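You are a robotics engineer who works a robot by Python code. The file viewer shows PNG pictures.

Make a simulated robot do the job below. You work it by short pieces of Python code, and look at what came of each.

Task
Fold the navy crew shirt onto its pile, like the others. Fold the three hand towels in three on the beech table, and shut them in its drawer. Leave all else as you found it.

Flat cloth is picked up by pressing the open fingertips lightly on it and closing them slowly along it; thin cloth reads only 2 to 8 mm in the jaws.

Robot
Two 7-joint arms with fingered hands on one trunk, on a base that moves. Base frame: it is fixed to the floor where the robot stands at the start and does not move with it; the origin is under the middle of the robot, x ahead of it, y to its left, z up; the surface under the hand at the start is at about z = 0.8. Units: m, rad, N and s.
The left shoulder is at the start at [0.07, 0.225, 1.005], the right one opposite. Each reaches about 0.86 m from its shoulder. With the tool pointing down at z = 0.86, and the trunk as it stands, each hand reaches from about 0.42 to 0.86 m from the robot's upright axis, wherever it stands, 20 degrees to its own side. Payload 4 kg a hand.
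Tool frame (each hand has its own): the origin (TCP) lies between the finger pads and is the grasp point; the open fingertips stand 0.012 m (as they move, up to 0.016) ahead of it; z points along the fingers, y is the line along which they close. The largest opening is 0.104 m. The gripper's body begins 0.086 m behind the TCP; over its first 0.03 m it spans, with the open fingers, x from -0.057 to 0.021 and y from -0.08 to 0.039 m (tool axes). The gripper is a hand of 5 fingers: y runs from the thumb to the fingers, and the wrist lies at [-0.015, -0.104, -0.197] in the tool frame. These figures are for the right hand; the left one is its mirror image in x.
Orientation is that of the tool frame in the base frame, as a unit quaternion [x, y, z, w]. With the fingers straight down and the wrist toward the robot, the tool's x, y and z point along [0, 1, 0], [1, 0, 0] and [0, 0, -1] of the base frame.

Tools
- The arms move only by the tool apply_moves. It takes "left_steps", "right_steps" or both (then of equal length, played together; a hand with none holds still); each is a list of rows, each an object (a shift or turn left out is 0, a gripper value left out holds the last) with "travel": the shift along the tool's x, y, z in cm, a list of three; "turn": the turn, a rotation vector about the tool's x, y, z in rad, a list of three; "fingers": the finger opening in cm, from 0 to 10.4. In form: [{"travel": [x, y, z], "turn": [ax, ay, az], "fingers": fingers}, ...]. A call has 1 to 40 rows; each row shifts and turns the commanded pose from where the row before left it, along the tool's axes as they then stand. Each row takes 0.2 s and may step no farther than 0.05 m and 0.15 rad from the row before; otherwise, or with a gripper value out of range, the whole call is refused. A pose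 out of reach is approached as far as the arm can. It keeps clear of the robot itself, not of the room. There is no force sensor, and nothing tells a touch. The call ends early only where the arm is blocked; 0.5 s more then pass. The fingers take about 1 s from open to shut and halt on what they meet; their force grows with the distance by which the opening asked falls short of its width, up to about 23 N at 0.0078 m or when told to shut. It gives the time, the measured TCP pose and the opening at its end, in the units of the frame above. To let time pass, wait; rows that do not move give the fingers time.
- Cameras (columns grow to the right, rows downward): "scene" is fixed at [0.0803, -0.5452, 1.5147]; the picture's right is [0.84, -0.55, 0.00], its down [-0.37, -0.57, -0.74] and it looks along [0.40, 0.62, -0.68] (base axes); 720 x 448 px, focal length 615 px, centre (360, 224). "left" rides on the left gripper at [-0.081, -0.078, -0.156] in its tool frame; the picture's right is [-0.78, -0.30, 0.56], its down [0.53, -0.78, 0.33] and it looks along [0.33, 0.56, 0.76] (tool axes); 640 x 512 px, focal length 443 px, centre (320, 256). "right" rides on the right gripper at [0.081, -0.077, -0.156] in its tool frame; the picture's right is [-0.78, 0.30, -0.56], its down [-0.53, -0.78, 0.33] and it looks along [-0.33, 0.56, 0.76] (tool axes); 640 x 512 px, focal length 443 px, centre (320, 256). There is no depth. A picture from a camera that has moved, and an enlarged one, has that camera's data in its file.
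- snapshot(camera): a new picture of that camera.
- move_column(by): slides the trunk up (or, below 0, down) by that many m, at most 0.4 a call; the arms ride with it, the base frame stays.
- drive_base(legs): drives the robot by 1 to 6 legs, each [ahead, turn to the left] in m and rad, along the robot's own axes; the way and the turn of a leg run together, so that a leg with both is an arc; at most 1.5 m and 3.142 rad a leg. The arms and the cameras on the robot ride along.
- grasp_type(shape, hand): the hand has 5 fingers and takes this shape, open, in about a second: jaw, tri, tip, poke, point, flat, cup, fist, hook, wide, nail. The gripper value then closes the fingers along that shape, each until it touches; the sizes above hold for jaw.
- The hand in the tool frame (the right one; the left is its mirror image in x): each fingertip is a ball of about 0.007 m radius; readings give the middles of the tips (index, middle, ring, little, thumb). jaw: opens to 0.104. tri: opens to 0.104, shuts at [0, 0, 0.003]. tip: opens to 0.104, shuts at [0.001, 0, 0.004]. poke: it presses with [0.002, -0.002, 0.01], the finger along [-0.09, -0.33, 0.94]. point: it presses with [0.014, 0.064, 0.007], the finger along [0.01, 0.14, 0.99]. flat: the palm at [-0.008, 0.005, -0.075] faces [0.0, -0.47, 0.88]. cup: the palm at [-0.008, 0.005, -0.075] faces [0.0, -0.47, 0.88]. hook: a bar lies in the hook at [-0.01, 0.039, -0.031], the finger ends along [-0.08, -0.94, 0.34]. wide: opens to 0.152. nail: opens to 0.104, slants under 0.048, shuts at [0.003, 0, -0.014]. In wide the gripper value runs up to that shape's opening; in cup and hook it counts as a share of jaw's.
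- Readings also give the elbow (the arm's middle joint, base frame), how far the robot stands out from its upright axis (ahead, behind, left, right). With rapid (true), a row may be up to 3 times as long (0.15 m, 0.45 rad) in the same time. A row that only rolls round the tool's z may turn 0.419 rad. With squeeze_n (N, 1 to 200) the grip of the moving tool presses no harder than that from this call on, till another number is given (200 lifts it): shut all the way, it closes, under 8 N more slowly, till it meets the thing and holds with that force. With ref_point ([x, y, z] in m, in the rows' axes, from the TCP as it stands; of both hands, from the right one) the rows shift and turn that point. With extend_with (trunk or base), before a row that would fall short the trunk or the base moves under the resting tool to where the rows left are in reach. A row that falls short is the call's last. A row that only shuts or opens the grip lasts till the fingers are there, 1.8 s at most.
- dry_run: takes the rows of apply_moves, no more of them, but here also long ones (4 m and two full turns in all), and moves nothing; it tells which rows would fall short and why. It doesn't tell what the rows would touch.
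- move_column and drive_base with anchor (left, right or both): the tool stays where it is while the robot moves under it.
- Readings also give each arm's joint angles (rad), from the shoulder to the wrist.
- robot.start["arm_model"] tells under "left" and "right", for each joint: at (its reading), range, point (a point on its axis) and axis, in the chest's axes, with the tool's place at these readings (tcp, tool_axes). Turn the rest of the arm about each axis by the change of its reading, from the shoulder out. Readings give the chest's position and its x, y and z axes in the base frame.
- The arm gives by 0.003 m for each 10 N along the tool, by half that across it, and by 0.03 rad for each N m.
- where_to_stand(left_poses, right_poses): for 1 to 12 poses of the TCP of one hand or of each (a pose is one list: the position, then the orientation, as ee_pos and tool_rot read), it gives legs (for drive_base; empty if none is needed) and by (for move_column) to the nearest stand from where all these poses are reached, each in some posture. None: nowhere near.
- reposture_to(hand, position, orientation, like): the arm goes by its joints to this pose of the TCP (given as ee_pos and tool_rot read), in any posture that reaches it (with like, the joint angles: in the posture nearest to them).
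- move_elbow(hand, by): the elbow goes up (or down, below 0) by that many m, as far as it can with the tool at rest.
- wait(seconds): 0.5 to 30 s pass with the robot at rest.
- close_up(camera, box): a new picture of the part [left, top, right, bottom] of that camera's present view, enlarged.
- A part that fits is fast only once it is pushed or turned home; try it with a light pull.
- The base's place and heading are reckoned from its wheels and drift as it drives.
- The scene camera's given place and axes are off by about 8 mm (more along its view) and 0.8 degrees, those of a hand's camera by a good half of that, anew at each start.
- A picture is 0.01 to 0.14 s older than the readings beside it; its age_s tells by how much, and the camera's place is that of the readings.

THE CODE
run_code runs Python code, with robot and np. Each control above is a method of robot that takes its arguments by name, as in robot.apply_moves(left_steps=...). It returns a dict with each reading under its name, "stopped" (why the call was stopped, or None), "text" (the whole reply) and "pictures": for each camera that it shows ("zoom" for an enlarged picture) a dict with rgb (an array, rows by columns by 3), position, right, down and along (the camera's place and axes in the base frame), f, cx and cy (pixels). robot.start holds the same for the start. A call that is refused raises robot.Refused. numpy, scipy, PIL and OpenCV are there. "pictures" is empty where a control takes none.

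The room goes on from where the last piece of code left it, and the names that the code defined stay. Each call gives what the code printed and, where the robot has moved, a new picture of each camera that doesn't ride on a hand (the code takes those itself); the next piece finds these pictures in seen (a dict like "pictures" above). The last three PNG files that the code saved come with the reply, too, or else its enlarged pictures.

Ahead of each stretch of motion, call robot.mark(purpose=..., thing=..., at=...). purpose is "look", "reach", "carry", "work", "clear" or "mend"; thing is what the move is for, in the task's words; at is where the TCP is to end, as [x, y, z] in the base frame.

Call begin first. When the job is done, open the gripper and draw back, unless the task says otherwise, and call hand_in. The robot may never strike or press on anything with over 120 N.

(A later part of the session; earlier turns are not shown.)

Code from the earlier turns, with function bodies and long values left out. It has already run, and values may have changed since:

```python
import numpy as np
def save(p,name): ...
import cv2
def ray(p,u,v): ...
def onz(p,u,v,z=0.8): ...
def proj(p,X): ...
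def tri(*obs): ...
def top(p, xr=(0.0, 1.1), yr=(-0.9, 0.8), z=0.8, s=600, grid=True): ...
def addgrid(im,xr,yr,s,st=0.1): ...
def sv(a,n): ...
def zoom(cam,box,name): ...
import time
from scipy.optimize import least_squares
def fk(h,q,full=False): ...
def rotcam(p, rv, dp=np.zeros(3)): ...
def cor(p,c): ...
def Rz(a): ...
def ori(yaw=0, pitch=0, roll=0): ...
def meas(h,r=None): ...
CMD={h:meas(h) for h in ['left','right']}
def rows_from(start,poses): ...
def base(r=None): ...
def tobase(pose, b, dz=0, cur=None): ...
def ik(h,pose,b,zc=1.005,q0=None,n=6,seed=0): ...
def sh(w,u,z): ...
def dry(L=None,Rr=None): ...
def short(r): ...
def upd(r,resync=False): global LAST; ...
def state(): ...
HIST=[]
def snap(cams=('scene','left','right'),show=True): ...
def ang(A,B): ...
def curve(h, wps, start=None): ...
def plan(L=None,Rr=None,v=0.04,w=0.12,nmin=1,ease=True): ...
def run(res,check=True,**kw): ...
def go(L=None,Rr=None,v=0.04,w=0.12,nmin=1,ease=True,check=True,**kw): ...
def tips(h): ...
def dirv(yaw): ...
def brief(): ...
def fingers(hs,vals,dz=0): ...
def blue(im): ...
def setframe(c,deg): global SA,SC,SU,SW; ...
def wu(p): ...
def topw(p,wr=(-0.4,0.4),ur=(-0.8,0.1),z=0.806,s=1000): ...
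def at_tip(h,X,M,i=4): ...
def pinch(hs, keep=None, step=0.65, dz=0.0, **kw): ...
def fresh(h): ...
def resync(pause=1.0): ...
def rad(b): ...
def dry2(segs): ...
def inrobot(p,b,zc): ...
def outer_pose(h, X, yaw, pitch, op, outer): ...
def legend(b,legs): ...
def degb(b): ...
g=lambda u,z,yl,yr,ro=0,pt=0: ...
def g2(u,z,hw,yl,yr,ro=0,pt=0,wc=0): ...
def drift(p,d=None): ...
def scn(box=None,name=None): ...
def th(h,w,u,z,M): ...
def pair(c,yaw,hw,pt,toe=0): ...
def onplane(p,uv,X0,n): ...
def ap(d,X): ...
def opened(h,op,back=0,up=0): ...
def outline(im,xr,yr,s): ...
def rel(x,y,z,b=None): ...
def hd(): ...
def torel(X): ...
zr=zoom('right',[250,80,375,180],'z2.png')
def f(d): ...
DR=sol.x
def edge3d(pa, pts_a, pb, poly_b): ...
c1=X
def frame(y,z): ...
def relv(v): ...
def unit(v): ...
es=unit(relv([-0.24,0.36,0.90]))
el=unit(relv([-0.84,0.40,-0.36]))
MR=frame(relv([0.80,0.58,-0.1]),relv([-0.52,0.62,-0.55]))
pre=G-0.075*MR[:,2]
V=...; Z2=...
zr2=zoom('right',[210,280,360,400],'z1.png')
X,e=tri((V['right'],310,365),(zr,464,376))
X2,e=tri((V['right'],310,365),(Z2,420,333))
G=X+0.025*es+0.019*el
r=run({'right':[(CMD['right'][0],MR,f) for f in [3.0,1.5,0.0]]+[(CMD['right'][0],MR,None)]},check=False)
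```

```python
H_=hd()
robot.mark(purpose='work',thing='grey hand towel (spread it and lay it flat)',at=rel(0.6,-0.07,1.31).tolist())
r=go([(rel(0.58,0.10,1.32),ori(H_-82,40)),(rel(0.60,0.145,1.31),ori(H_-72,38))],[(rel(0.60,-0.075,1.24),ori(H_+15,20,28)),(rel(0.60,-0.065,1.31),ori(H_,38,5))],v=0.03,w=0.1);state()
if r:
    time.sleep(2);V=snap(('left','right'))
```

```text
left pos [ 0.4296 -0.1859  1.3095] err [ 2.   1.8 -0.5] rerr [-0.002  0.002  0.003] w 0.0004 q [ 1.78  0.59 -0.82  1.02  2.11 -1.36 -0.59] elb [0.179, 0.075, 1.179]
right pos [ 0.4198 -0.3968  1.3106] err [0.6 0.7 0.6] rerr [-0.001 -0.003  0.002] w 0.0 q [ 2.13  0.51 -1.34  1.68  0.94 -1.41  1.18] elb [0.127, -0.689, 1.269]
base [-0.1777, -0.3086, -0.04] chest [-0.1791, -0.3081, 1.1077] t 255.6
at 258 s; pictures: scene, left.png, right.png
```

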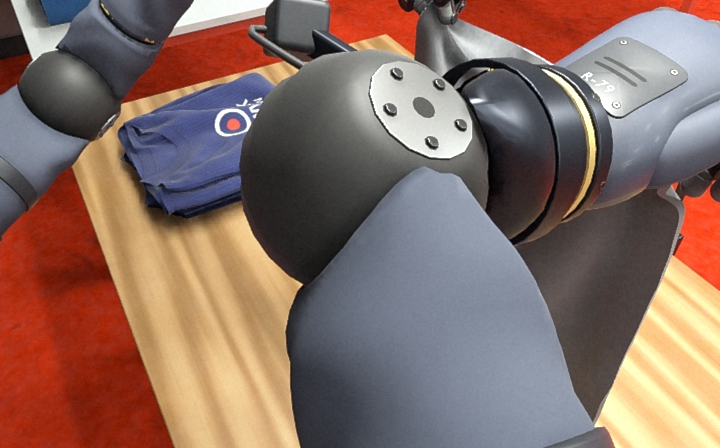

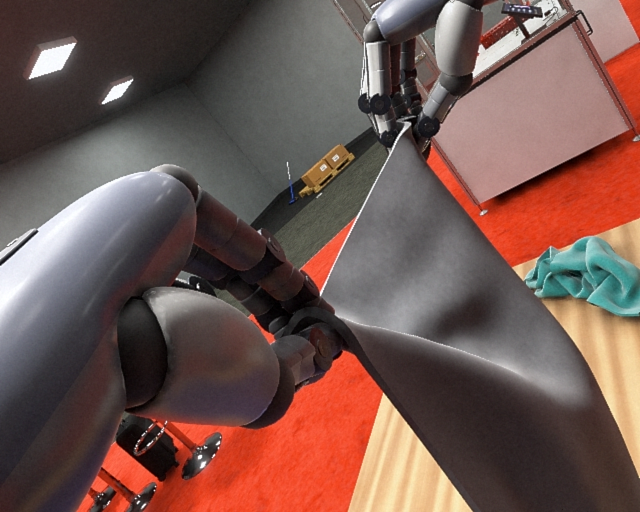

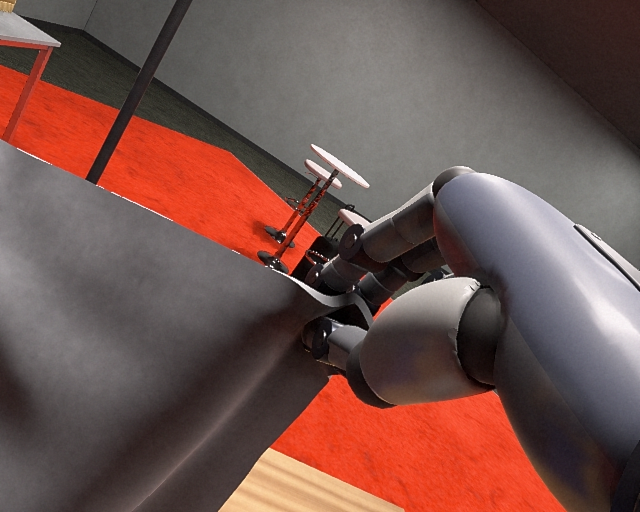

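```python
robot.mark(purpose='mend',thing='grey hand towel (take the twisted corner again)',at=rel(0.58,0.05,1.13).tolist())
r=go([(rel(0.59,0.12,1.20),ori(H_-70,35)),(rel(0.58,0.045,1.135),ori(H_-70,35))],[(rel(0.59,-0.04,1.33),ori(H_+8,38,0))],v=0.03,w=0.1)
MLp=frame(relv([0.93,-0.35,0]),relv([-0.25,-0.75,-0.55]))
if r: r=go([(rel(0.58,0.05,1.14),ori(H_-70,35),5.5)],None,nmin=3)
if r: r=go([(rel(0.57,0.11,1.18),ori(H_-55,25,-15),6.0),(rel(0.585,0.15,1.18),MLp,6.0)],None,v=0.03)
state()
if r:
    time.sleep(2);V=snap(('left','right'))
```

```text
left pos [ 0.4137 -0.1804  1.1794] err [ 0.9  1.7 -0.6] rerr [-0.     0.004  0.003] w 0.0591 q [ 1.59  0.85 -1.04  1.39  2.09 -1.17  0.57] elb [0.139, 0.141, 1.122]
right pos [ 0.4108 -0.3711  1.3301] err [0.6 1.1 0.1] rerr [0.006 0.002 0.001] w 0.0 q [ 2.17  0.45 -1.34  1.61  1.01 -1.38  1.07] elb [0.126, -0.672, 1.284]
base [-0.1777, -0.3086, -0.04] chest [-0.1792, -0.3082, 1.1067] t 265.6
at 266 s; pictures: scene, left.png, right.png
```

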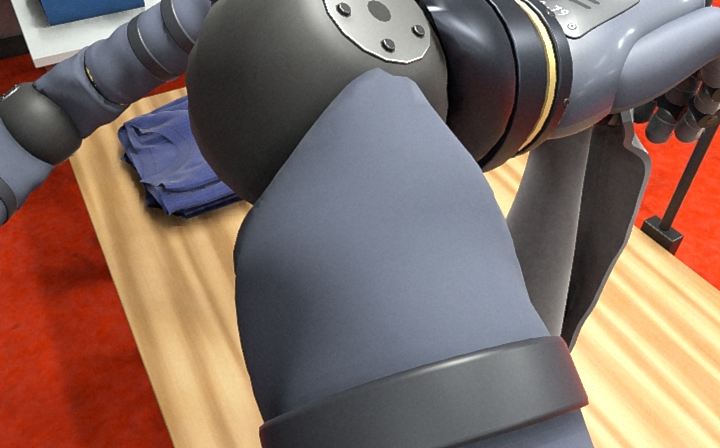

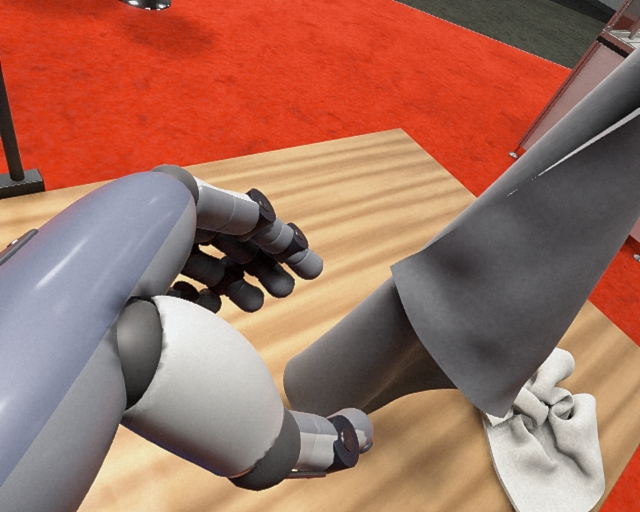

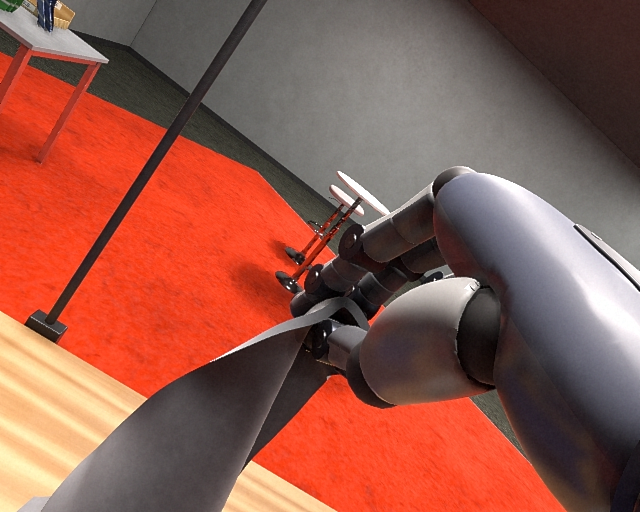

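```python
VL1=V['left'];zl1=zoom('left',[370,100,640,430],'z1.png');zoom('right',[0,400,140,512],'z2.png')
o,d=ray(VL1,391,266)
for t in np.arange(0.24,0.42,0.02):
    X=o+t*d;print(round(t,2),torel(X),round(np.linalg.norm(X-CMD['right'][0]),3),proj(V['right'],X).round(0))
```

```text
0.24 [0.604 0.087 1.175] 0.2 [-81. 405.]
0.26 [0.61  0.073 1.162] 0.203 [-55. 429.]
0.28 [0.615 0.059 1.149] 0.208 [-31. 450.]
0.3 [0.621 0.045 1.136] 0.214 [-10. 469.]
0.32 [0.626 0.031 1.123] 0.222 [ 10. 487.]
0.34 [0.632 0.017 1.11 ] 0.231 [ 27. 503.]
0.36 [0.638 0.003 1.096] 0.242 [ 44. 518.]
0.38 [ 0.643 -0.011  1.083] 0.254 [ 59. 532.]
0.4 [ 0.649 -0.025  1.07 ] 0.267 [ 73. 545.]
at 266 s; pictures: z1.png, z2.png
```

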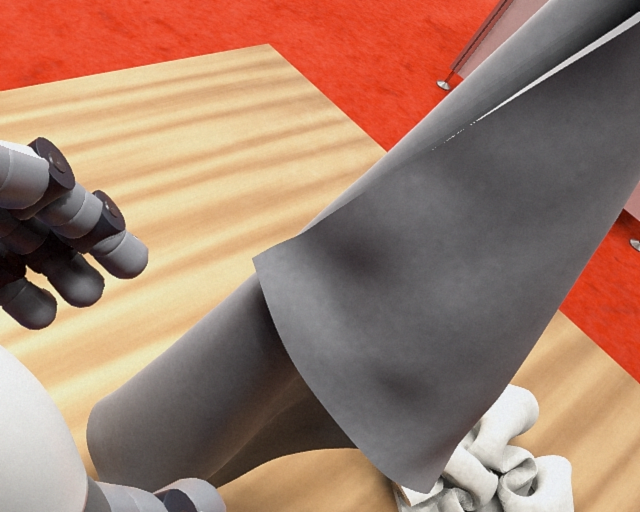

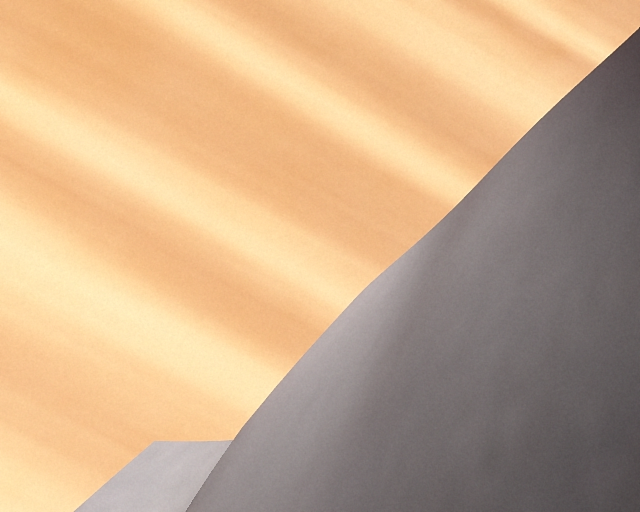

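```python
X,e=tri((VL1,391,266),(V['right'],33.5,496.5));print(torel(X),e)
r=go([(rel(0.575,0.115,1.165),MLp,6.0)],[(rel(0.60,-0.04,1.33),ori(H_+72,36,0))],v=0.03,w=0.09);state()
if r:
    time.sleep(2);V=snap(('left','right'))
```

```text
[0.634 0.017 1.111] [array([-0.3, -2.9]), array([-3.3,  3.2])]
left pos [ 0.4026 -0.2153  1.1644] err [ 1.2  1.4 -0.6] rerr [-0.     0.004  0.003] w 0.0591 q [ 1.56  0.84 -1.06  1.49  2.04 -1.09  0.65] elb [0.142, 0.138, 1.115]
right pos [ 0.4208 -0.3713  1.3308] err [0.6 1.3 0.8] rerr [ 0.001 -0.001 -0.001] w 0.0 q [ 1.86  0.4  -0.88  1.    2.   -1.26 -0.46] elb [0.171, -0.662, 1.207]
base [-0.1777, -0.3086, -0.04] chest [-0.1792, -0.3082, 1.1072] t 269.6
at 270 s; pictures: scene, left.png, right.png
```

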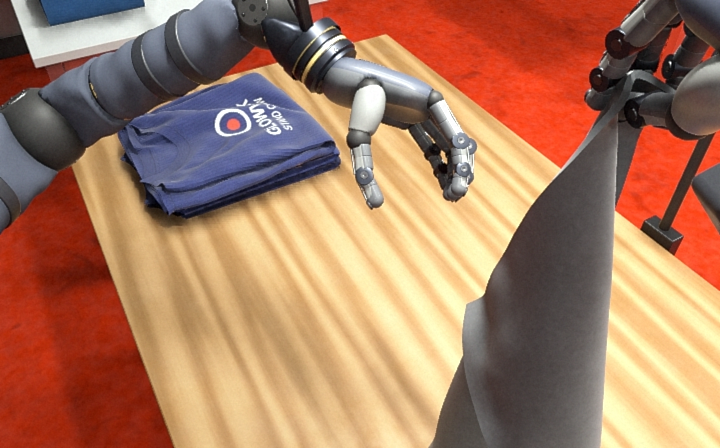

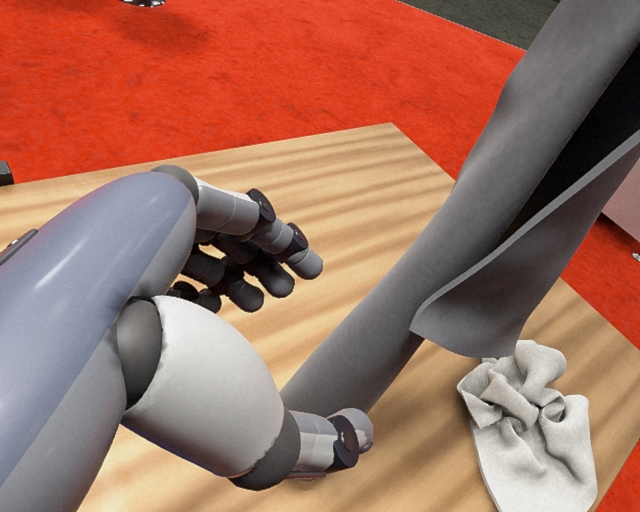

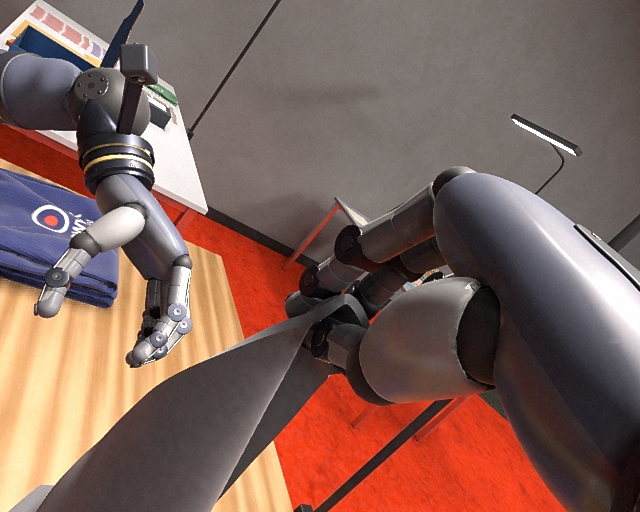

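```python
S=scn()
def refit(obs):
    global DR
    f=lambda d:np.r_[np.concatenate([(proj(drift(p,d),X)-uv)/(p['f']/615) for p,X,uv in obs]),(d[2]-DR[2])/0.004]
    s=least_squares(f,DR);print('DR',DR.round(4),'->',s.x.round(4),s.fun.round(1));DR=s.x
T_=tips('left');print(proj(drift(S),T_).round(0))
refit([(S,T_[4],(374,200)),(S,T_[0],(456,190))])
Sd=drift(S)
X,e=tri((V['left'],409,329),(V['right'],40,485),(Sd,467,304));print(torel(X),e)
c2=X
for X_,d in edge3d(Sd,[(482,297),(490,277),(505,248)],V['left'],[(409,329),(425,303),(460,280),(500,250),(560,200)]): print('short',torel(X_),round(d,1))
for X_,d in edge3d(Sd,[(463,335),(466,380),(474,420)],V['left'],[(409,329),(440,346),(480,357),(515,355)]): print('long',torel(X_),round(d,1))
print(torel(CMD['left'][0]))
```

```text
[[458. 191.]
 [453. 196.]
 [448. 197.]
 [445. 188.]
 [374. 203.]]
DR [0.063  0.0093 0.0056] -> [0.0621 0.0063 0.0063] [-1.   1.   1.  -1.2  0.2]
[0.572 0.025 1.111] [array([-0.8, -1.4]), array([-2.3,  0.6]), array([ 0.1, -0.5])]
short [0.576 0.014 1.129] 0.3
short [0.569 0.003 1.166] 0.3
short [ 0.565 -0.009  1.21 ] 0.3
long [0.554 0.006 1.102] 0.2
long [ 0.535 -0.025  1.092] 0.2
long [ 0.519 -0.056  1.093] 0.7
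[0.575 0.115 1.165]
at 270 s; pictures: none, as the robot has not moved
```

```python
def airgrab(h,c,es,el,M,ds=0.025,dl=0.02,op=4.4,back=0.06):
    G=c+ds*es+dl*el
    w=[(G-back*M[:,2],M,5.5),(G+0.002*M[:,2],M,op)]
    r=go(w if h=='left' else None,w if h=='right' else None,v=0.025)
    if not r: return None
    zoom(h,[210,220,430,440],'z1.png')
    r=run({h:[(CMD[h][0],M,f) for f in [2.8,1.4,0.0]]+[(CMD[h][0],M,None)]},check=False)
    zoom(h,[210,220,430,440],'z2.png');return r
ML=frame(relv([0.85,-0.5,-0.1]),relv([-0.42,-0.74,-0.5]))
r=airgrab('left',c2,unit(relv([0,-0.45,0.89])),unit(relv([-0.63,-0.68,-0.33])),ML);state()
```

```text
left pos [ 0.381  -0.3311  1.1256] err [ 1.2  1.7 -0.5] rerr [0.001 0.    0.003] w 0.0051 q [ 1.51  0.62 -1.13  1.49  2.03 -1.    0.73] elb [0.185, 0.079, 1.1]
right pos [ 0.4209 -0.3716  1.3303] err [0.7 1.  0.3] rerr [ 0.001 -0.001 -0.001] w 0.0 q [ 1.86  0.41 -0.9   1.01  2.02 -1.25 -0.46] elb [0.17, -0.665, 1.208]
base [-0.1777, -0.3086, -0.04] chest [-0.1791, -0.3083, 1.1082] t 275.2
at 276 s; pictures: scene, z1.png, z2.png
```

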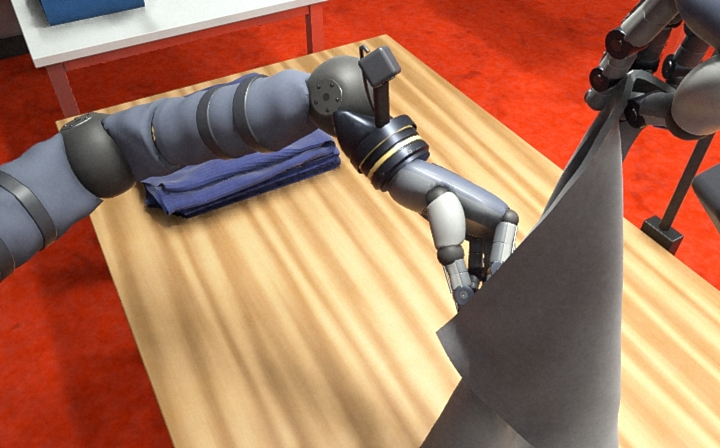

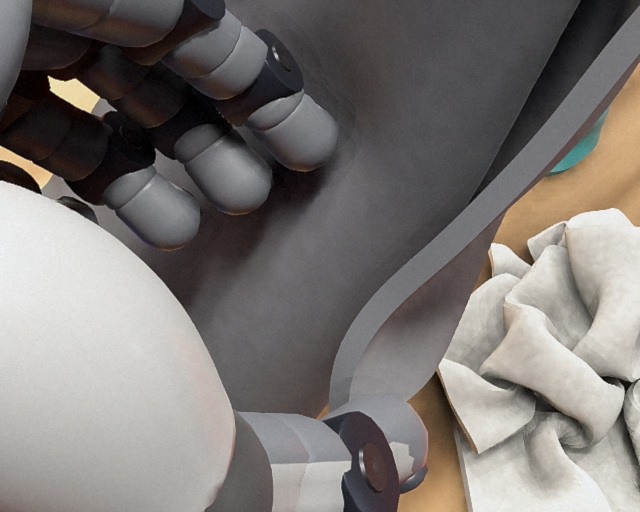

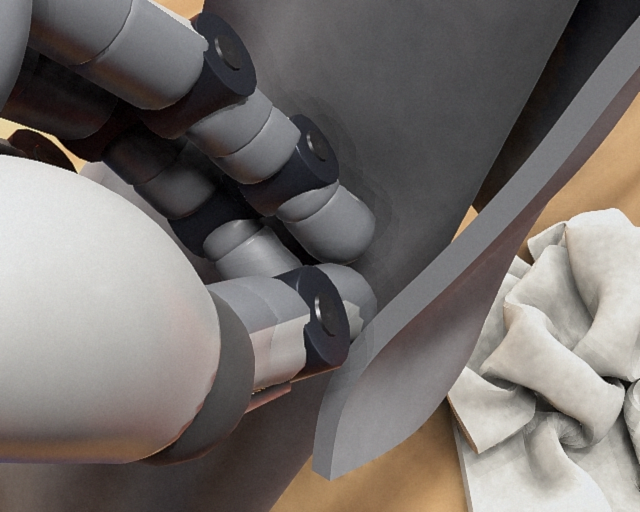

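```python
p0=CMD['left'][0]
ML=frame(relv([0.78,-0.58,-0.15]),relv([-0.55,-0.70,-0.45]))
r=go([(p0-0.075*ML[:,2]-0.012*ML[:,1],ML,4.0)],None,v=0.025);state()
time.sleep(3);V=snap(('left','right'));Z=drift(scn([400,230,620,448],'z1.png'))
```

```text
left pos [ 0.4146 -0.2732  1.161 ] err [ 0.9  1.6 -0.5] rerr [0.001 0.004 0.002] w 0.0376 q [ 1.57  0.54 -1.06  1.1   2.22 -1.33  0.48] elb [0.197, 0.057, 1.12]
right pos [ 0.421  -0.3719  1.3302] err [0.8 0.7 0.2] rerr [ 0.001 -0.001 -0.001] w 0.0 q [ 1.85  0.41 -0.89  1.01  2.01 -1.25 -0.46] elb [0.17, -0.665, 1.208]
base [-0.1777, -0.3086, -0.04] chest [-0.1791, -0.3084, 1.1096] t 280.0
at 283 s; pictures: scene, left.png, right.png, z1.png
```

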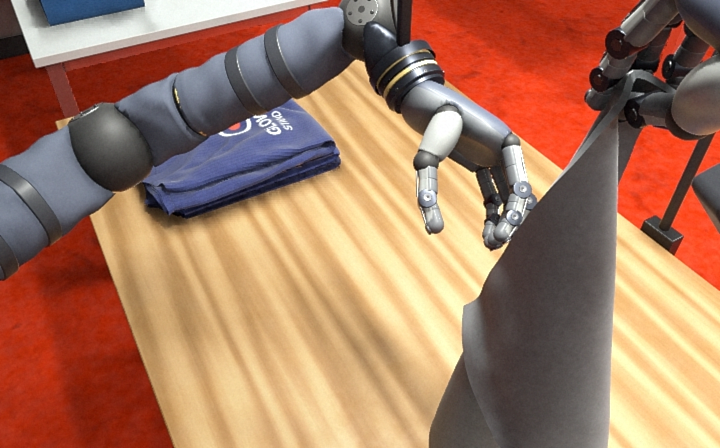

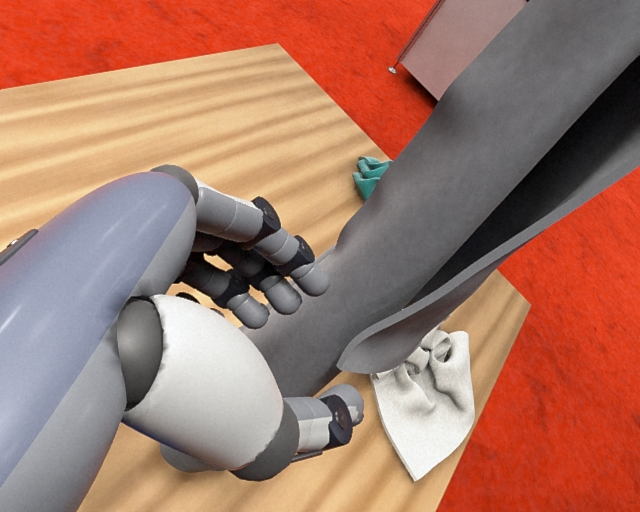

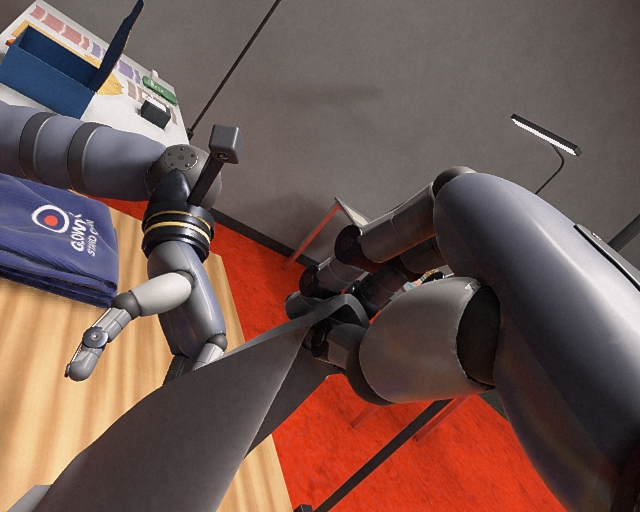

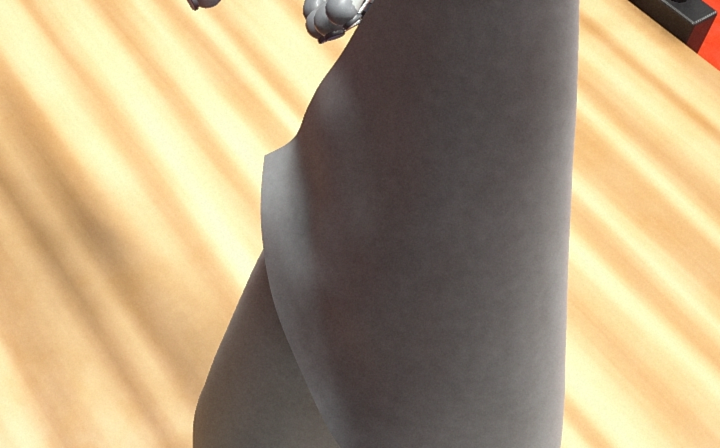

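```python
Sd=drift(scn())
X,e=tri((V['left'],337,366),(V['right'],36,485),(Sd,464,305));print(torel(X),e);c2=X
def toprel(p,xr,yr,z,s):
    H=int((xr[1]-xr[0])*s);W=int((yr[1]-yr[0])*s);b=base()
    xs=xr[1]-(np.arange(H)+.5)/s; ys=yr[1]-(np.arange(W)+.5)/s
    X=np.stack(np.broadcast_arrays(xs[:,None],ys[None,:],z),-1)@Rz(b[2]).T+[b[0],b[1],0]
    uv=proj(p,X); dep=(X-p['position'])@p['along'];uv[dep<0.01]=-100
    im=cv2.remap(np.asarray(p['rgb']).astype(np.uint8),(uv[...,0]-.5).astype(np.float32),(uv[...,1]-.5).astype(np.float32),cv2.INTER_LINEAR)
    return addgrid(im,xr,yr,s,0.05 if s>=1500 else 0.1)
ims=[toprel(p,(0.48,0.70),(-0.10,0.08),1.125,2000) for p in [HIST[-2]['left'],V['left'],Sd]]
sv(np.hstack(ims),'t1.png');print(torel(HIST[-2]['left']['position']),torel(V['left']['position']),torel(Sd['position']))
```

```text
[0.57  0.026 1.11 ] [array([-0.5, -0.6]), array([-1.8, -0. ]), array([ 0.6, -0.5])]
[0.527 0.219 1.318] [0.599 0.175 1.313] [ 0.329 -0.217  1.513]
at 283 s; pictures: t1.png
```

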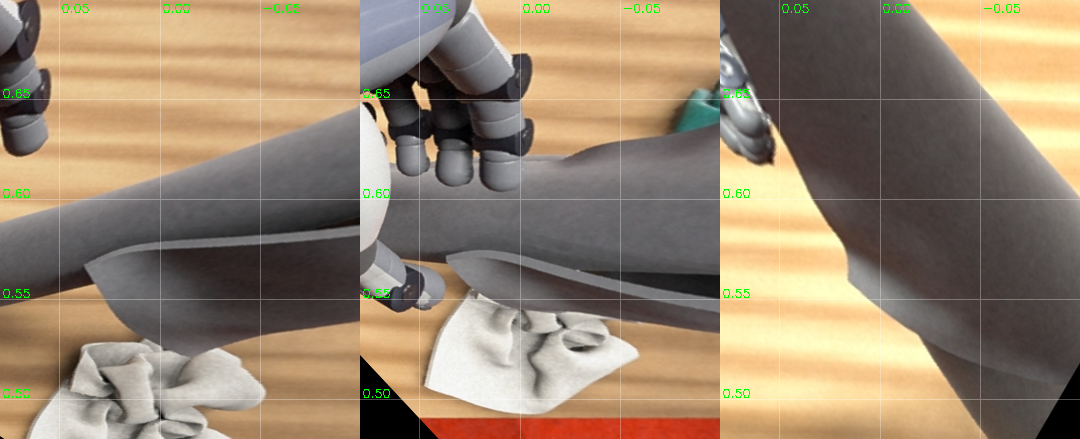

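```python
es,el=unit(relv([0,-0.45,0.89])),unit(relv([-0.63,-0.68,-0.33]));nn=unit(relv([0.75,-0.56,-0.28]))
Pp=c2+0.021*es+0.018*el
G=Pp+0.010*nn-0.023*ML[:,1]-0.004*ML[:,2]
r=go([(G-0.045*ML[:,2],ML,3.2),(G,ML,3.2)],None,v=0.015);state()
zoom('left',[210,220,430,440],'z1.png');zoom('scene',[400,230,560,390],'z2.png')
```

```text
left pos [ 0.3734 -0.3157  1.1246] err [ 1.5  1.2 -0.3] rerr [0.002 0.003 0.003] w 0.0342 q [ 1.48  0.59 -1.08  1.38  2.16 -1.15  0.61] elb [0.189, 0.072, 1.093]
right pos [ 0.4208 -0.3715  1.3303] err [0.6 1.1 0.3] rerr [ 0.001 -0.001 -0.001] w 0.0 q [ 1.86  0.41 -0.89  1.01  2.01 -1.25 -0.46] elb [0.17, -0.665, 1.208]
base [-0.1777, -0.3086, -0.04] chest [-0.1791, -0.3082, 1.1096] t 285.1
at 287 s; pictures: scene, z1.png, z2.png
```

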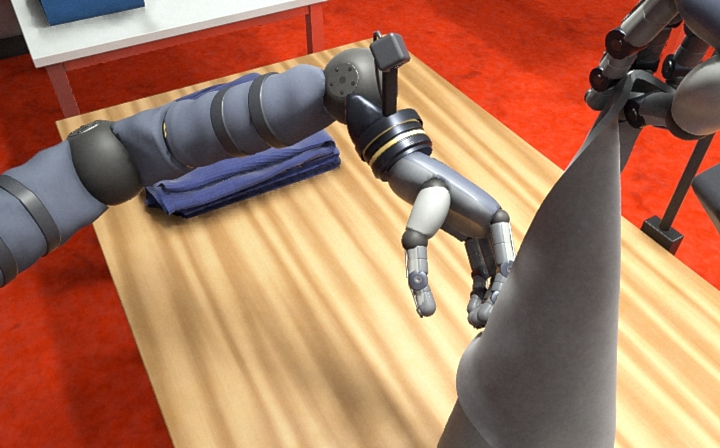

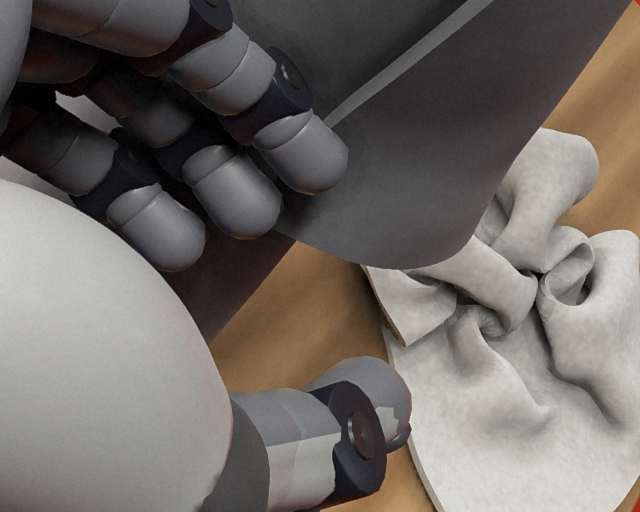

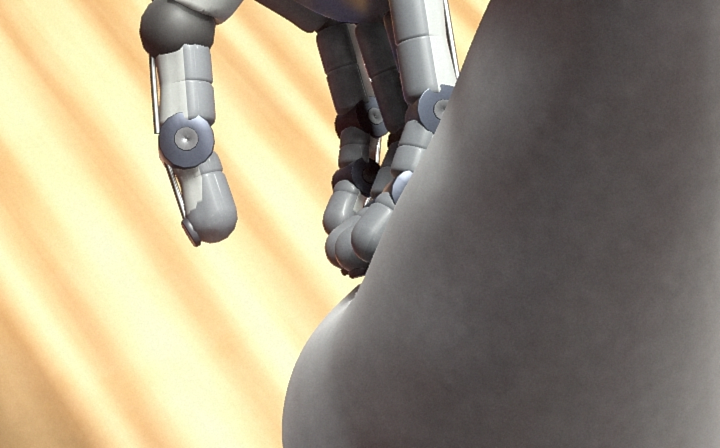

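```python
def idx(x,y,z,op,M=None):
    M=ML if M is None else M
    return (rel(x,y,z)-M@np.array([-0.0055,op/200+0.007,0.004]),M,op)
r=go([idx(0.592,0.04,1.135,4.0),idx(0.606,0.028,1.123,4.6),idx(0.603,0.014,1.118,4.6)],None,v=0.02);state()
time.sleep(3);V=snap(('left',),show=False);zl=zoom('left',[210,220,430,440],'z1.png');zs=drift(scn([400,230,560,390],'z2.png'))
print(proj(zl,c2),proj(zs,c2))
```

```text
left pos [ 0.4053 -0.2944  1.1187] err [ 0.5  1.5 -0.2] rerr [0.003 0.003 0.001] w 0.0466 q [ 1.5   0.56 -1.09  1.21  2.2  -1.23  0.49] elb [0.194, 0.062, 1.095]
right pos [ 0.4206 -0.3716  1.3305] err [0.4 1.  0.5] rerr [ 0.001 -0.002 -0.004] w 0.0 q [ 1.86  0.41 -0.89  1.    2.01 -1.25 -0.46] elb [0.1699, -0.663, 1.208]
base [-0.1777, -0.3086, -0.04] chest [-0.1792, -0.3083, 1.1066] t 291.5
[379.9638309  300.70119577] [316.84913262 208.60734867]
at 295 s; pictures: scene, z1.png, z2.png
```

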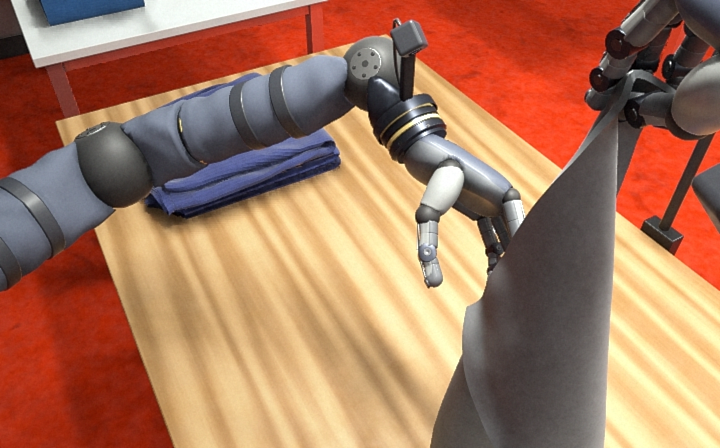

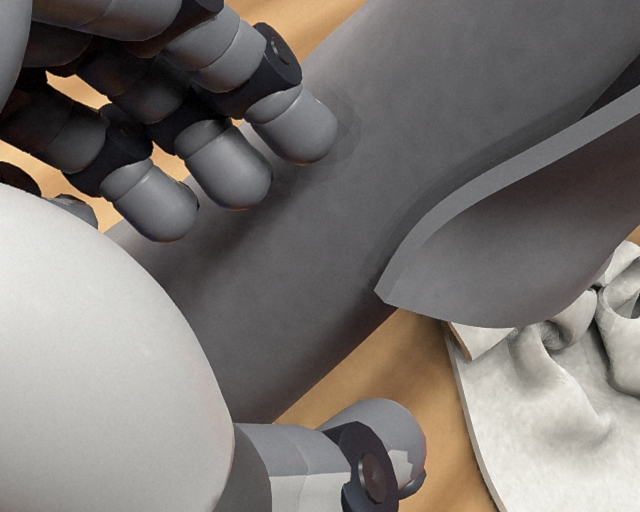

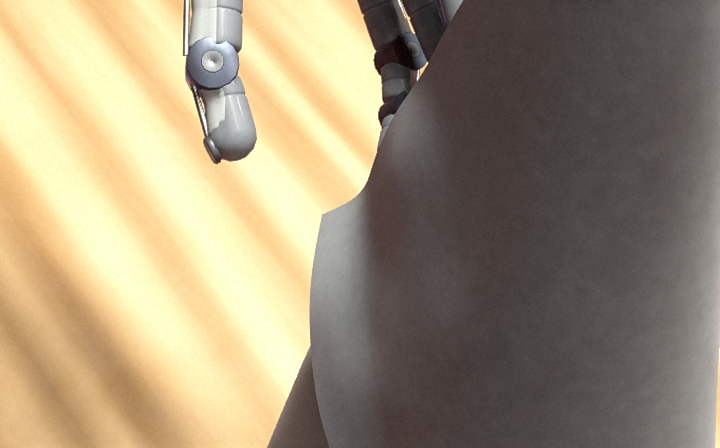

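```python
r=go([idx(0.575,0.010,1.117,4.6),idx(0.552,0.004,1.119,4.6)],None,v=0.012);state()
time.sleep(1);zl=zoom('left',[210,220,430,440],'z1.png');zs=drift(scn([380,230,540,390],'z2.png'))
```

```text
left pos [ 0.3546 -0.3018  1.1197] err [ 1.2  2.  -0.2] rerr [0.002 0.003 0.003] w 0.0466 q [ 1.46  0.66 -1.07  1.48  2.17 -1.13  0.64] elb [0.177, 0.092, 1.086]
right pos [ 0.4208 -0.3715  1.3303] err [0.6 1.1 0.3] rerr [ 0.001 -0.001 -0.001] w 0.0 q [ 1.86  0.41 -0.89  1.    2.01 -1.25 -0.46] elb [0.17, -0.663, 1.207]
base [-0.1777, -0.3086, -0.04] chest [-0.1791, -0.3082, 1.1066] t 296.3
at 299 s; pictures: scene, z1.png, z2.png
```

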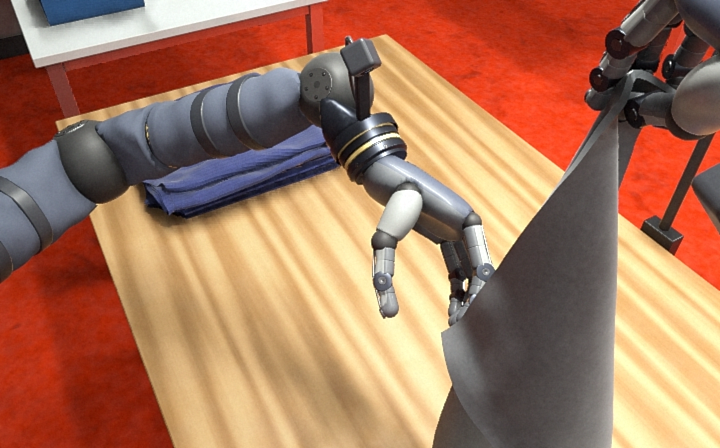

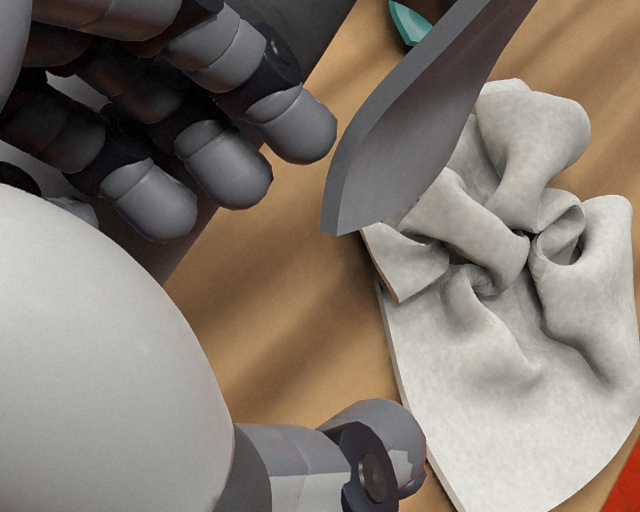

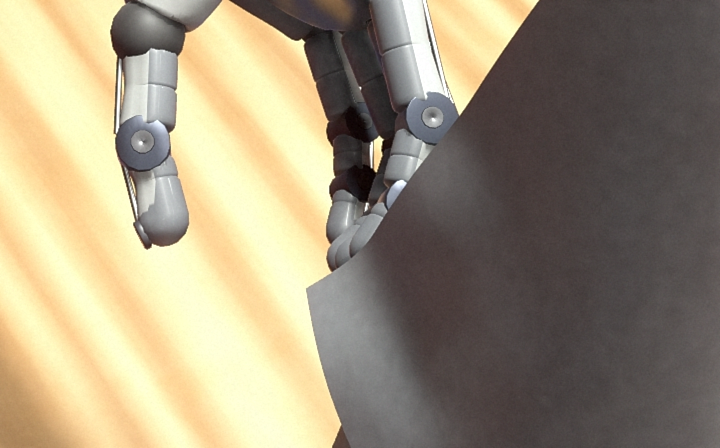

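```python
X,e=tri((zl,330,233),(zs,307,289));print(torel(X),e,torel(tips('left')[0]),torel(tips('left')[1]))
for X_,d in edge3d(zs,[(350,262),(400,195),(455,120)],zl,[(330,233),(335,165),(365,105),(420,45),(470,0)]): print('short',torel(X_),round(d,1))
for X_,d in edge3d(zs,[(312,330),(322,380),(340,425)],zl,[(335,235),(380,222),(400,215),(440,170),(470,115)]): print('long',torel(X_),round(d,1))
print(torel(rel(0,0,0)+ML[:,2]),torel(rel(0,0,0)+ML[:,1]),torel(rel(0,0,0)+ML[:,0]))
```

```text
[0.536 0.012 1.109] [array([-0.7, -2.1]), array([-1.5,  0.3])] [0.553 0.006 1.119] [0.555 0.013 1.105]
short [0.546 0.006 1.122] 0.3
short [ 0.55  -0.004  1.159] 0.6
short [ 5.670e-01 -1.000e-03  1.176e+00] 126.2
long [5.300e-01 1.000e-03 1.108e+00] 2.1
long [ 0.527 -0.009  1.097] 8.2
long [ 0.528 -0.019  1.087] 2.7
[-0.551 -0.702 -0.451] [ 0.819 -0.558 -0.132] [ 0.159  0.442 -0.883]
at 299 s; pictures: none, as the robot has not moved
```

```python
r=go([idx(0.555,-0.006,1.123,4.6),idx(0.548,-0.021,1.125,4.0)],None,v=0.012)
zl=zoom('left',[210,220,430,440],'z1.png')
p,M=CMD['left']
r=run({'left':[(p+M[:,1]*(4.0-f)/200*0.8,M,f) for f in [3.0,2.0,1.0,0.0]]+[(p+M[:,1]*0.016,M,None)]},check=False);state()
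zl=zoom('left',[210,220,430,440],'z2.png');zs=drift(scn([380,230,540,390],'z3.png'))
```

```text
left pos [ 0.3647 -0.3378  1.1233] err [ 1.1  2.1 -0.1] rerr [0.002 0.003 0.003] w 0.0001 q [ 1.5   0.57 -1.11  1.42  2.15 -1.1   0.65] elb [0.193, 0.065, 1.094]
right pos [ 0.4208 -0.3716  1.3303] err [0.6 1.  0.3] rerr [ 0.001 -0.001 -0.001] w 0.0 q [ 1.86  0.41 -0.89  1.    2.01 -1.25 -0.46] elb [0.17, -0.664, 1.208]
base [-0.1777, -0.3086, -0.04] chest [-0.1791, -0.3083, 1.1071] t 302.5
at 304 s; pictures: scene, z1.png, z2.png, z3.png
```

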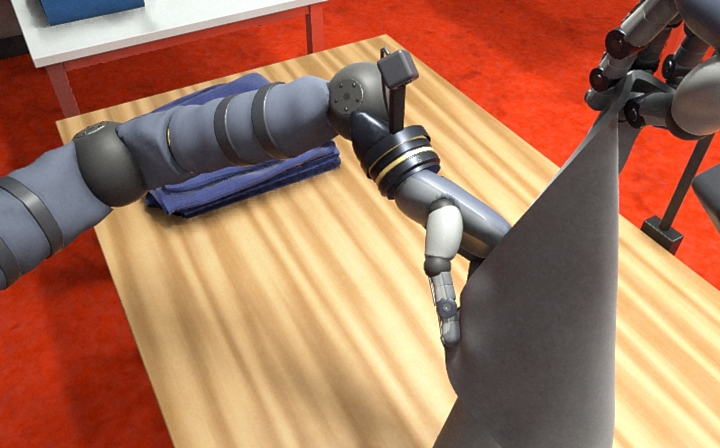

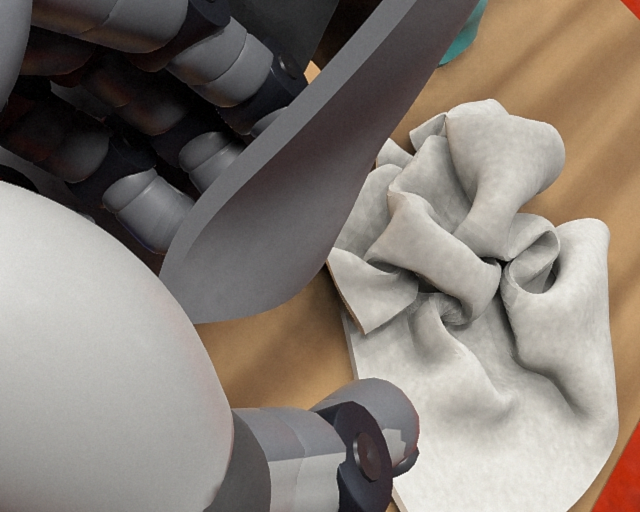

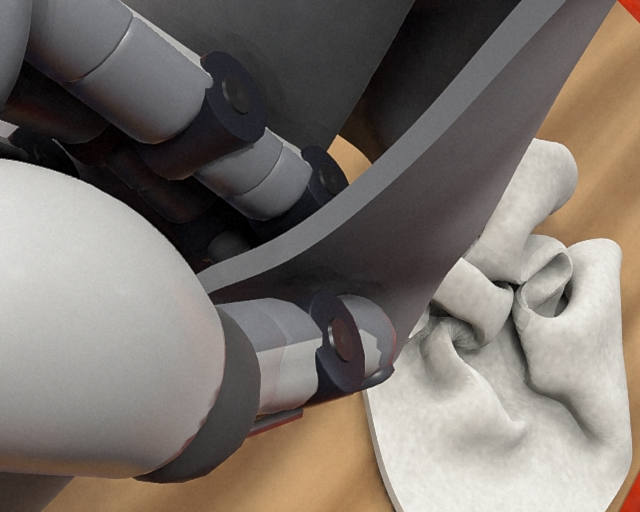

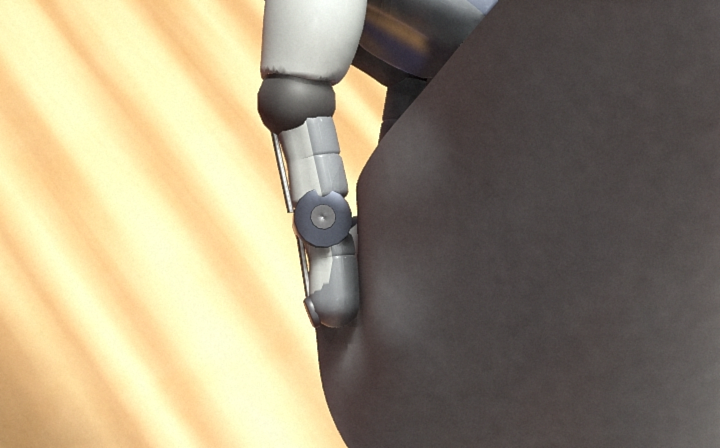

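```python
def rp(x,y,z,hw,pt,toe=8,yaw=0): return pair(rel(x,y,z),hd()+yaw,hw,pt,toe)
robot.mark(purpose='work',thing='grey hand towel (spread it and lay it flat)',at=rel(0.47,0.125,0.96).tolist())
a=rp(0.74,0.02,1.31,0.105,45)
r=go([(rel(0.57,0.075,1.19),ori(H_-28,10,-32)),(rel(0.65,0.12,1.27),ori(H_-15,30,-14)),a[0]],[(rel(0.61,-0.06,1.33),ori(H_+52,38)),(rel(0.66,-0.078,1.32),ori(H_+28,41)),a[1]],v=0.025,w=0.1);state()
if r:
    time.sleep(2);V=snap(('left','right'))
```

```text
left pos [ 0.5687 -0.2111  1.3089] err [ 2.   2.2 -1.1] rerr [-0.001  0.003  0.001] w 0.0 q [ 1.98  0.5  -1.38  1.27  0.87 -0.93  0.83] elb [0.176, 0.045, 1.231]
right pos [ 0.5596 -0.4218  1.3094] err [ 1.3  1.3 -0.6] rerr [-0.002  0.001  0.002] w 0.0 q [ 1.98  0.42 -1.37  1.24  0.82 -0.97  0.88] elb [0.16, -0.661, 1.234]
base [-0.1777, -0.3086, -0.04] chest [-0.1789, -0.3082, 1.1072] t 310.0
at 313 s; pictures: scene, left.png, right.png
```

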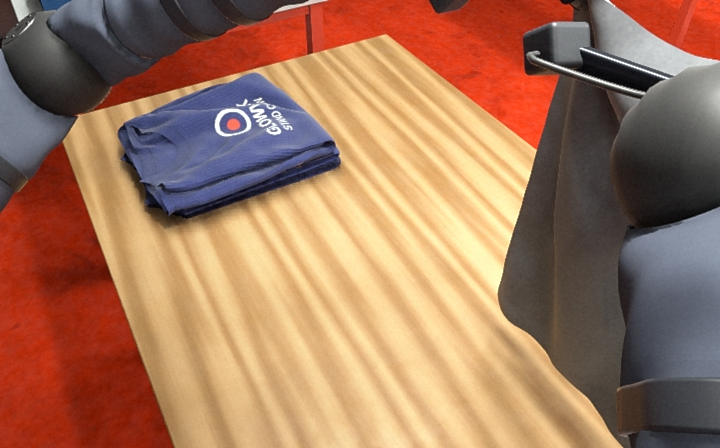

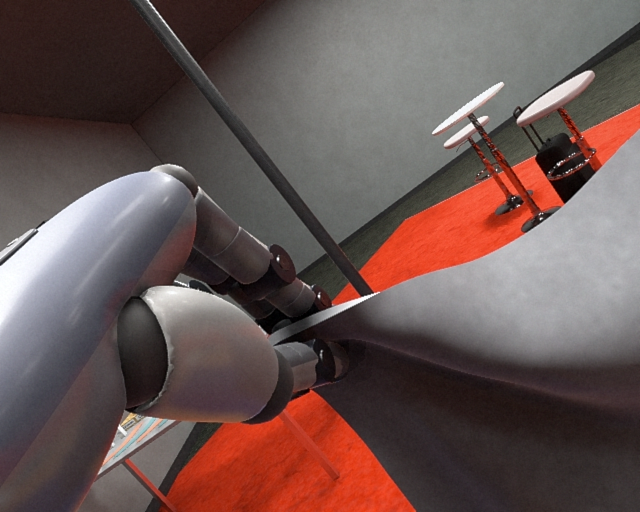

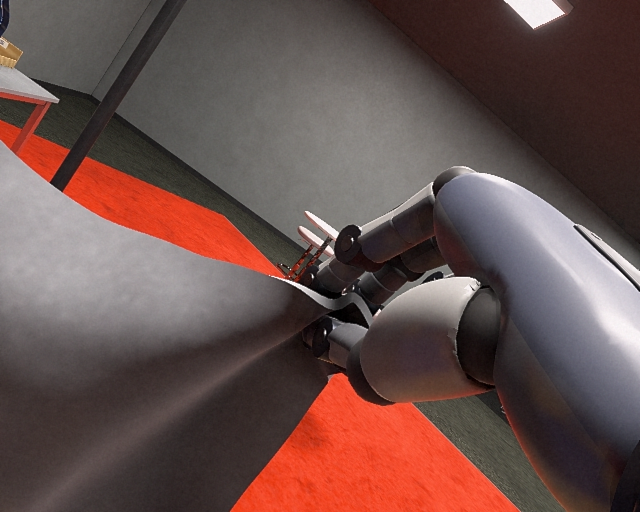

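```python
Sd=drift(scn())
for x in [0.72,0.74,0.76]:
    print(x,[torel(onplane(Sd,uv,rel(x,0,0),relv([1,0,0]))).tolist() for uv in [(499,303),(550,360),(600,425)]])
for X_,d in edge3d(V['left'],[(400,285),(450,268),(500,247),(550,218),(590,175),(625,130)],V['right'],[(290,283),(240,265),(170,250),(110,225),(50,185),(0,145)]): print('top edge',torel(X_),round(d,1))
```

```text
0.72 [[0.72, 0.119, 0.923], [0.72, 0.027, 0.917], [0.72, -0.055, 0.9]]
0.74 [[0.74, 0.136, 0.893], [0.74, 0.04, 0.886], [0.74, -0.047, 0.868]]
0.76 [[0.76, 0.154, 0.862], [0.76, 0.053, 0.856], [0.76, -0.038, 0.837]]
top edge [0.82  0.094 1.284] 17.1
top edge [1.208 0.059 1.139] 0.1
top edge [0.845 0.032 1.26 ] 3.0
top edge [0.773 0.017 1.286] 6.2
top edge [ 7.580e-01 -1.000e-03  1.297e+00] 0.2
top edge [ 0.765 -0.024  1.302] 0.1
at 314 s; pictures: none, as the robot has not moved
```

```python
hw=0.111
W_=[rp(0.84,0.02,1.285,hw,52),rp(0.835,0.02,1.235,hw,50),rp(0.72,0.02,1.14,hw,38),rp(0.58,0.02,1.03,hw,18),rp(0.47,0.02,0.965,hw,0)]
r=go([w[0] for w in W_],[w[1] for w in W_],v=0.025,w=0.1);state()
if r:
    V=snap(('left','right'))
```

```text
left pos [ 0.297  -0.1951  0.9657] err [-0.2  1.4  0.7] rerr [-0.002  0.009  0.003] w 0.0 q [ 1.67  0.86 -1.47  2.25  1.12 -1.46  1.27] elb [0.138, 0.141, 1.131]
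right pos [ 0.2884 -0.417   0.9657] err [0.1 1.3 0.7] rerr [-0.     0.003  0.002] w 0.0 q [ 1.66  0.72 -1.46  2.21  1.09 -1.52  1.35] elb [0.135, -0.747, 1.132]
base [-0.1777, -0.3086, -0.04] chest [-0.1792, -0.3081, 1.107] t 321.5
at 322 s; pictures: scene, left.png, right.png
```

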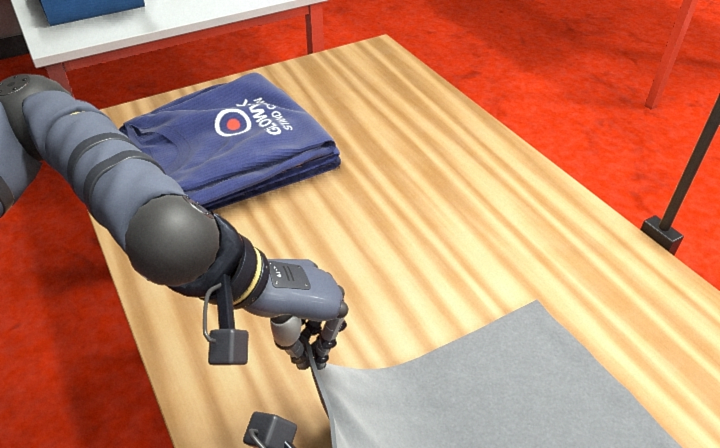

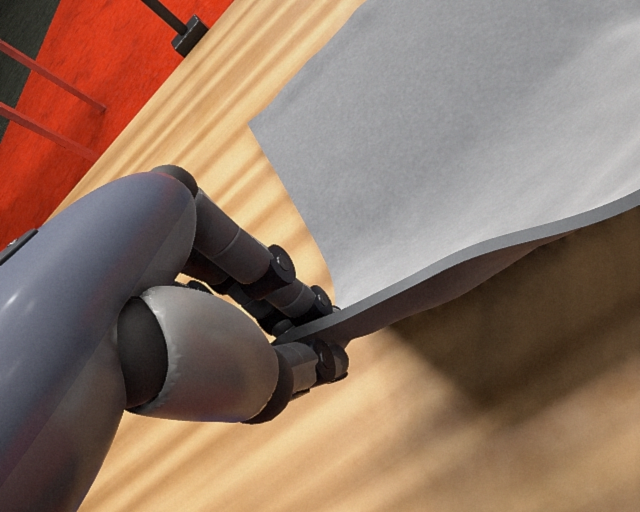

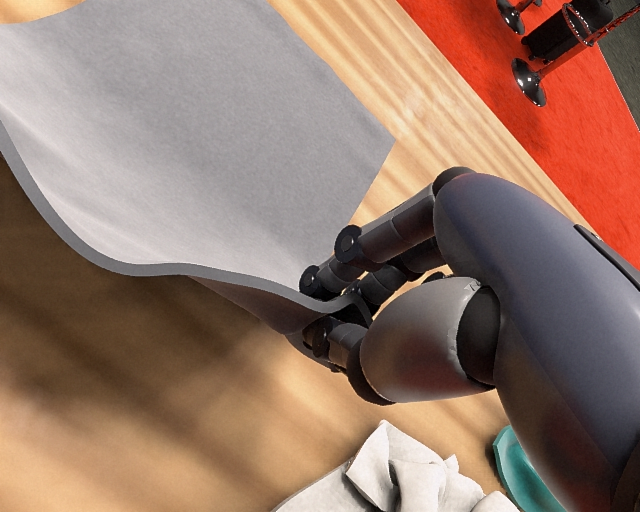

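```python
Sd=drift(scn())
fl=onz(V['left'],249,123,.804);fr=onz(V['right'],395,140,.804);print(torel(fl),torel(onz(Sd,536,300,.804)),torel(fr),np.linalg.norm(fl-fr))
print([torel(onz(V['left'],*uv,.804)).tolist() for uv in [(310,60),(365,2),(290,195),(315,240)]],[torel(onz(V['right'],*uv,.804)).tolist() for uv in [(267,0),(330,70),(370,185),(350,220)]])
# long left edge seen by the scene camera, taken in the vertical plane of that edge
yl=torel(fl)[1]
for y in [yl,yl-0.01]:
    E=np.array([torel(onplane(Sd,uv,rel(0,y,0),relv([0,1,0]))) for uv in [(536,300),(480,325),(430,351),(400,364),(370,369),(345,367),(328,362)]]);print(E.tolist(),np.linalg.norm(np.diff(E,axis=0),axis=1).sum())
zoom('scene',[280,310,400,400],'z1.png')
```

```text
[0.859 0.161 0.804] [0.85  0.164 0.804] [ 0.843 -0.135  0.804] 0.2960916244400594
[[0.859, 0.056, 0.804], [0.86, -0.031, 0.804], [0.716, 0.163, 0.804], [0.647, 0.164, 0.804]] [[0.854, 0.08, 0.804], [0.847, -0.022, 0.804], [0.751, -0.135, 0.804], [0.691, -0.134, 0.804]]
[[0.846, 0.161, 0.809], [0.74, 0.161, 0.819], [0.655, 0.161, 0.818], [0.607, 0.161, 0.823], [0.56, 0.161, 0.847], [0.525, 0.161, 0.878], [0.503, 0.161, 0.905]] 0.37409217708373244
[[0.832, 0.151, 0.827], [0.729, 0.151, 0.837], [0.647, 0.151, 0.836], [0.599, 0.151, 0.842], [0.554, 0.151, 0.865], [0.52, 0.151, 0.895], [0.498, 0.151, 0.921]] 0.36380296615080066
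at 322 s; pictures: z1.png
```

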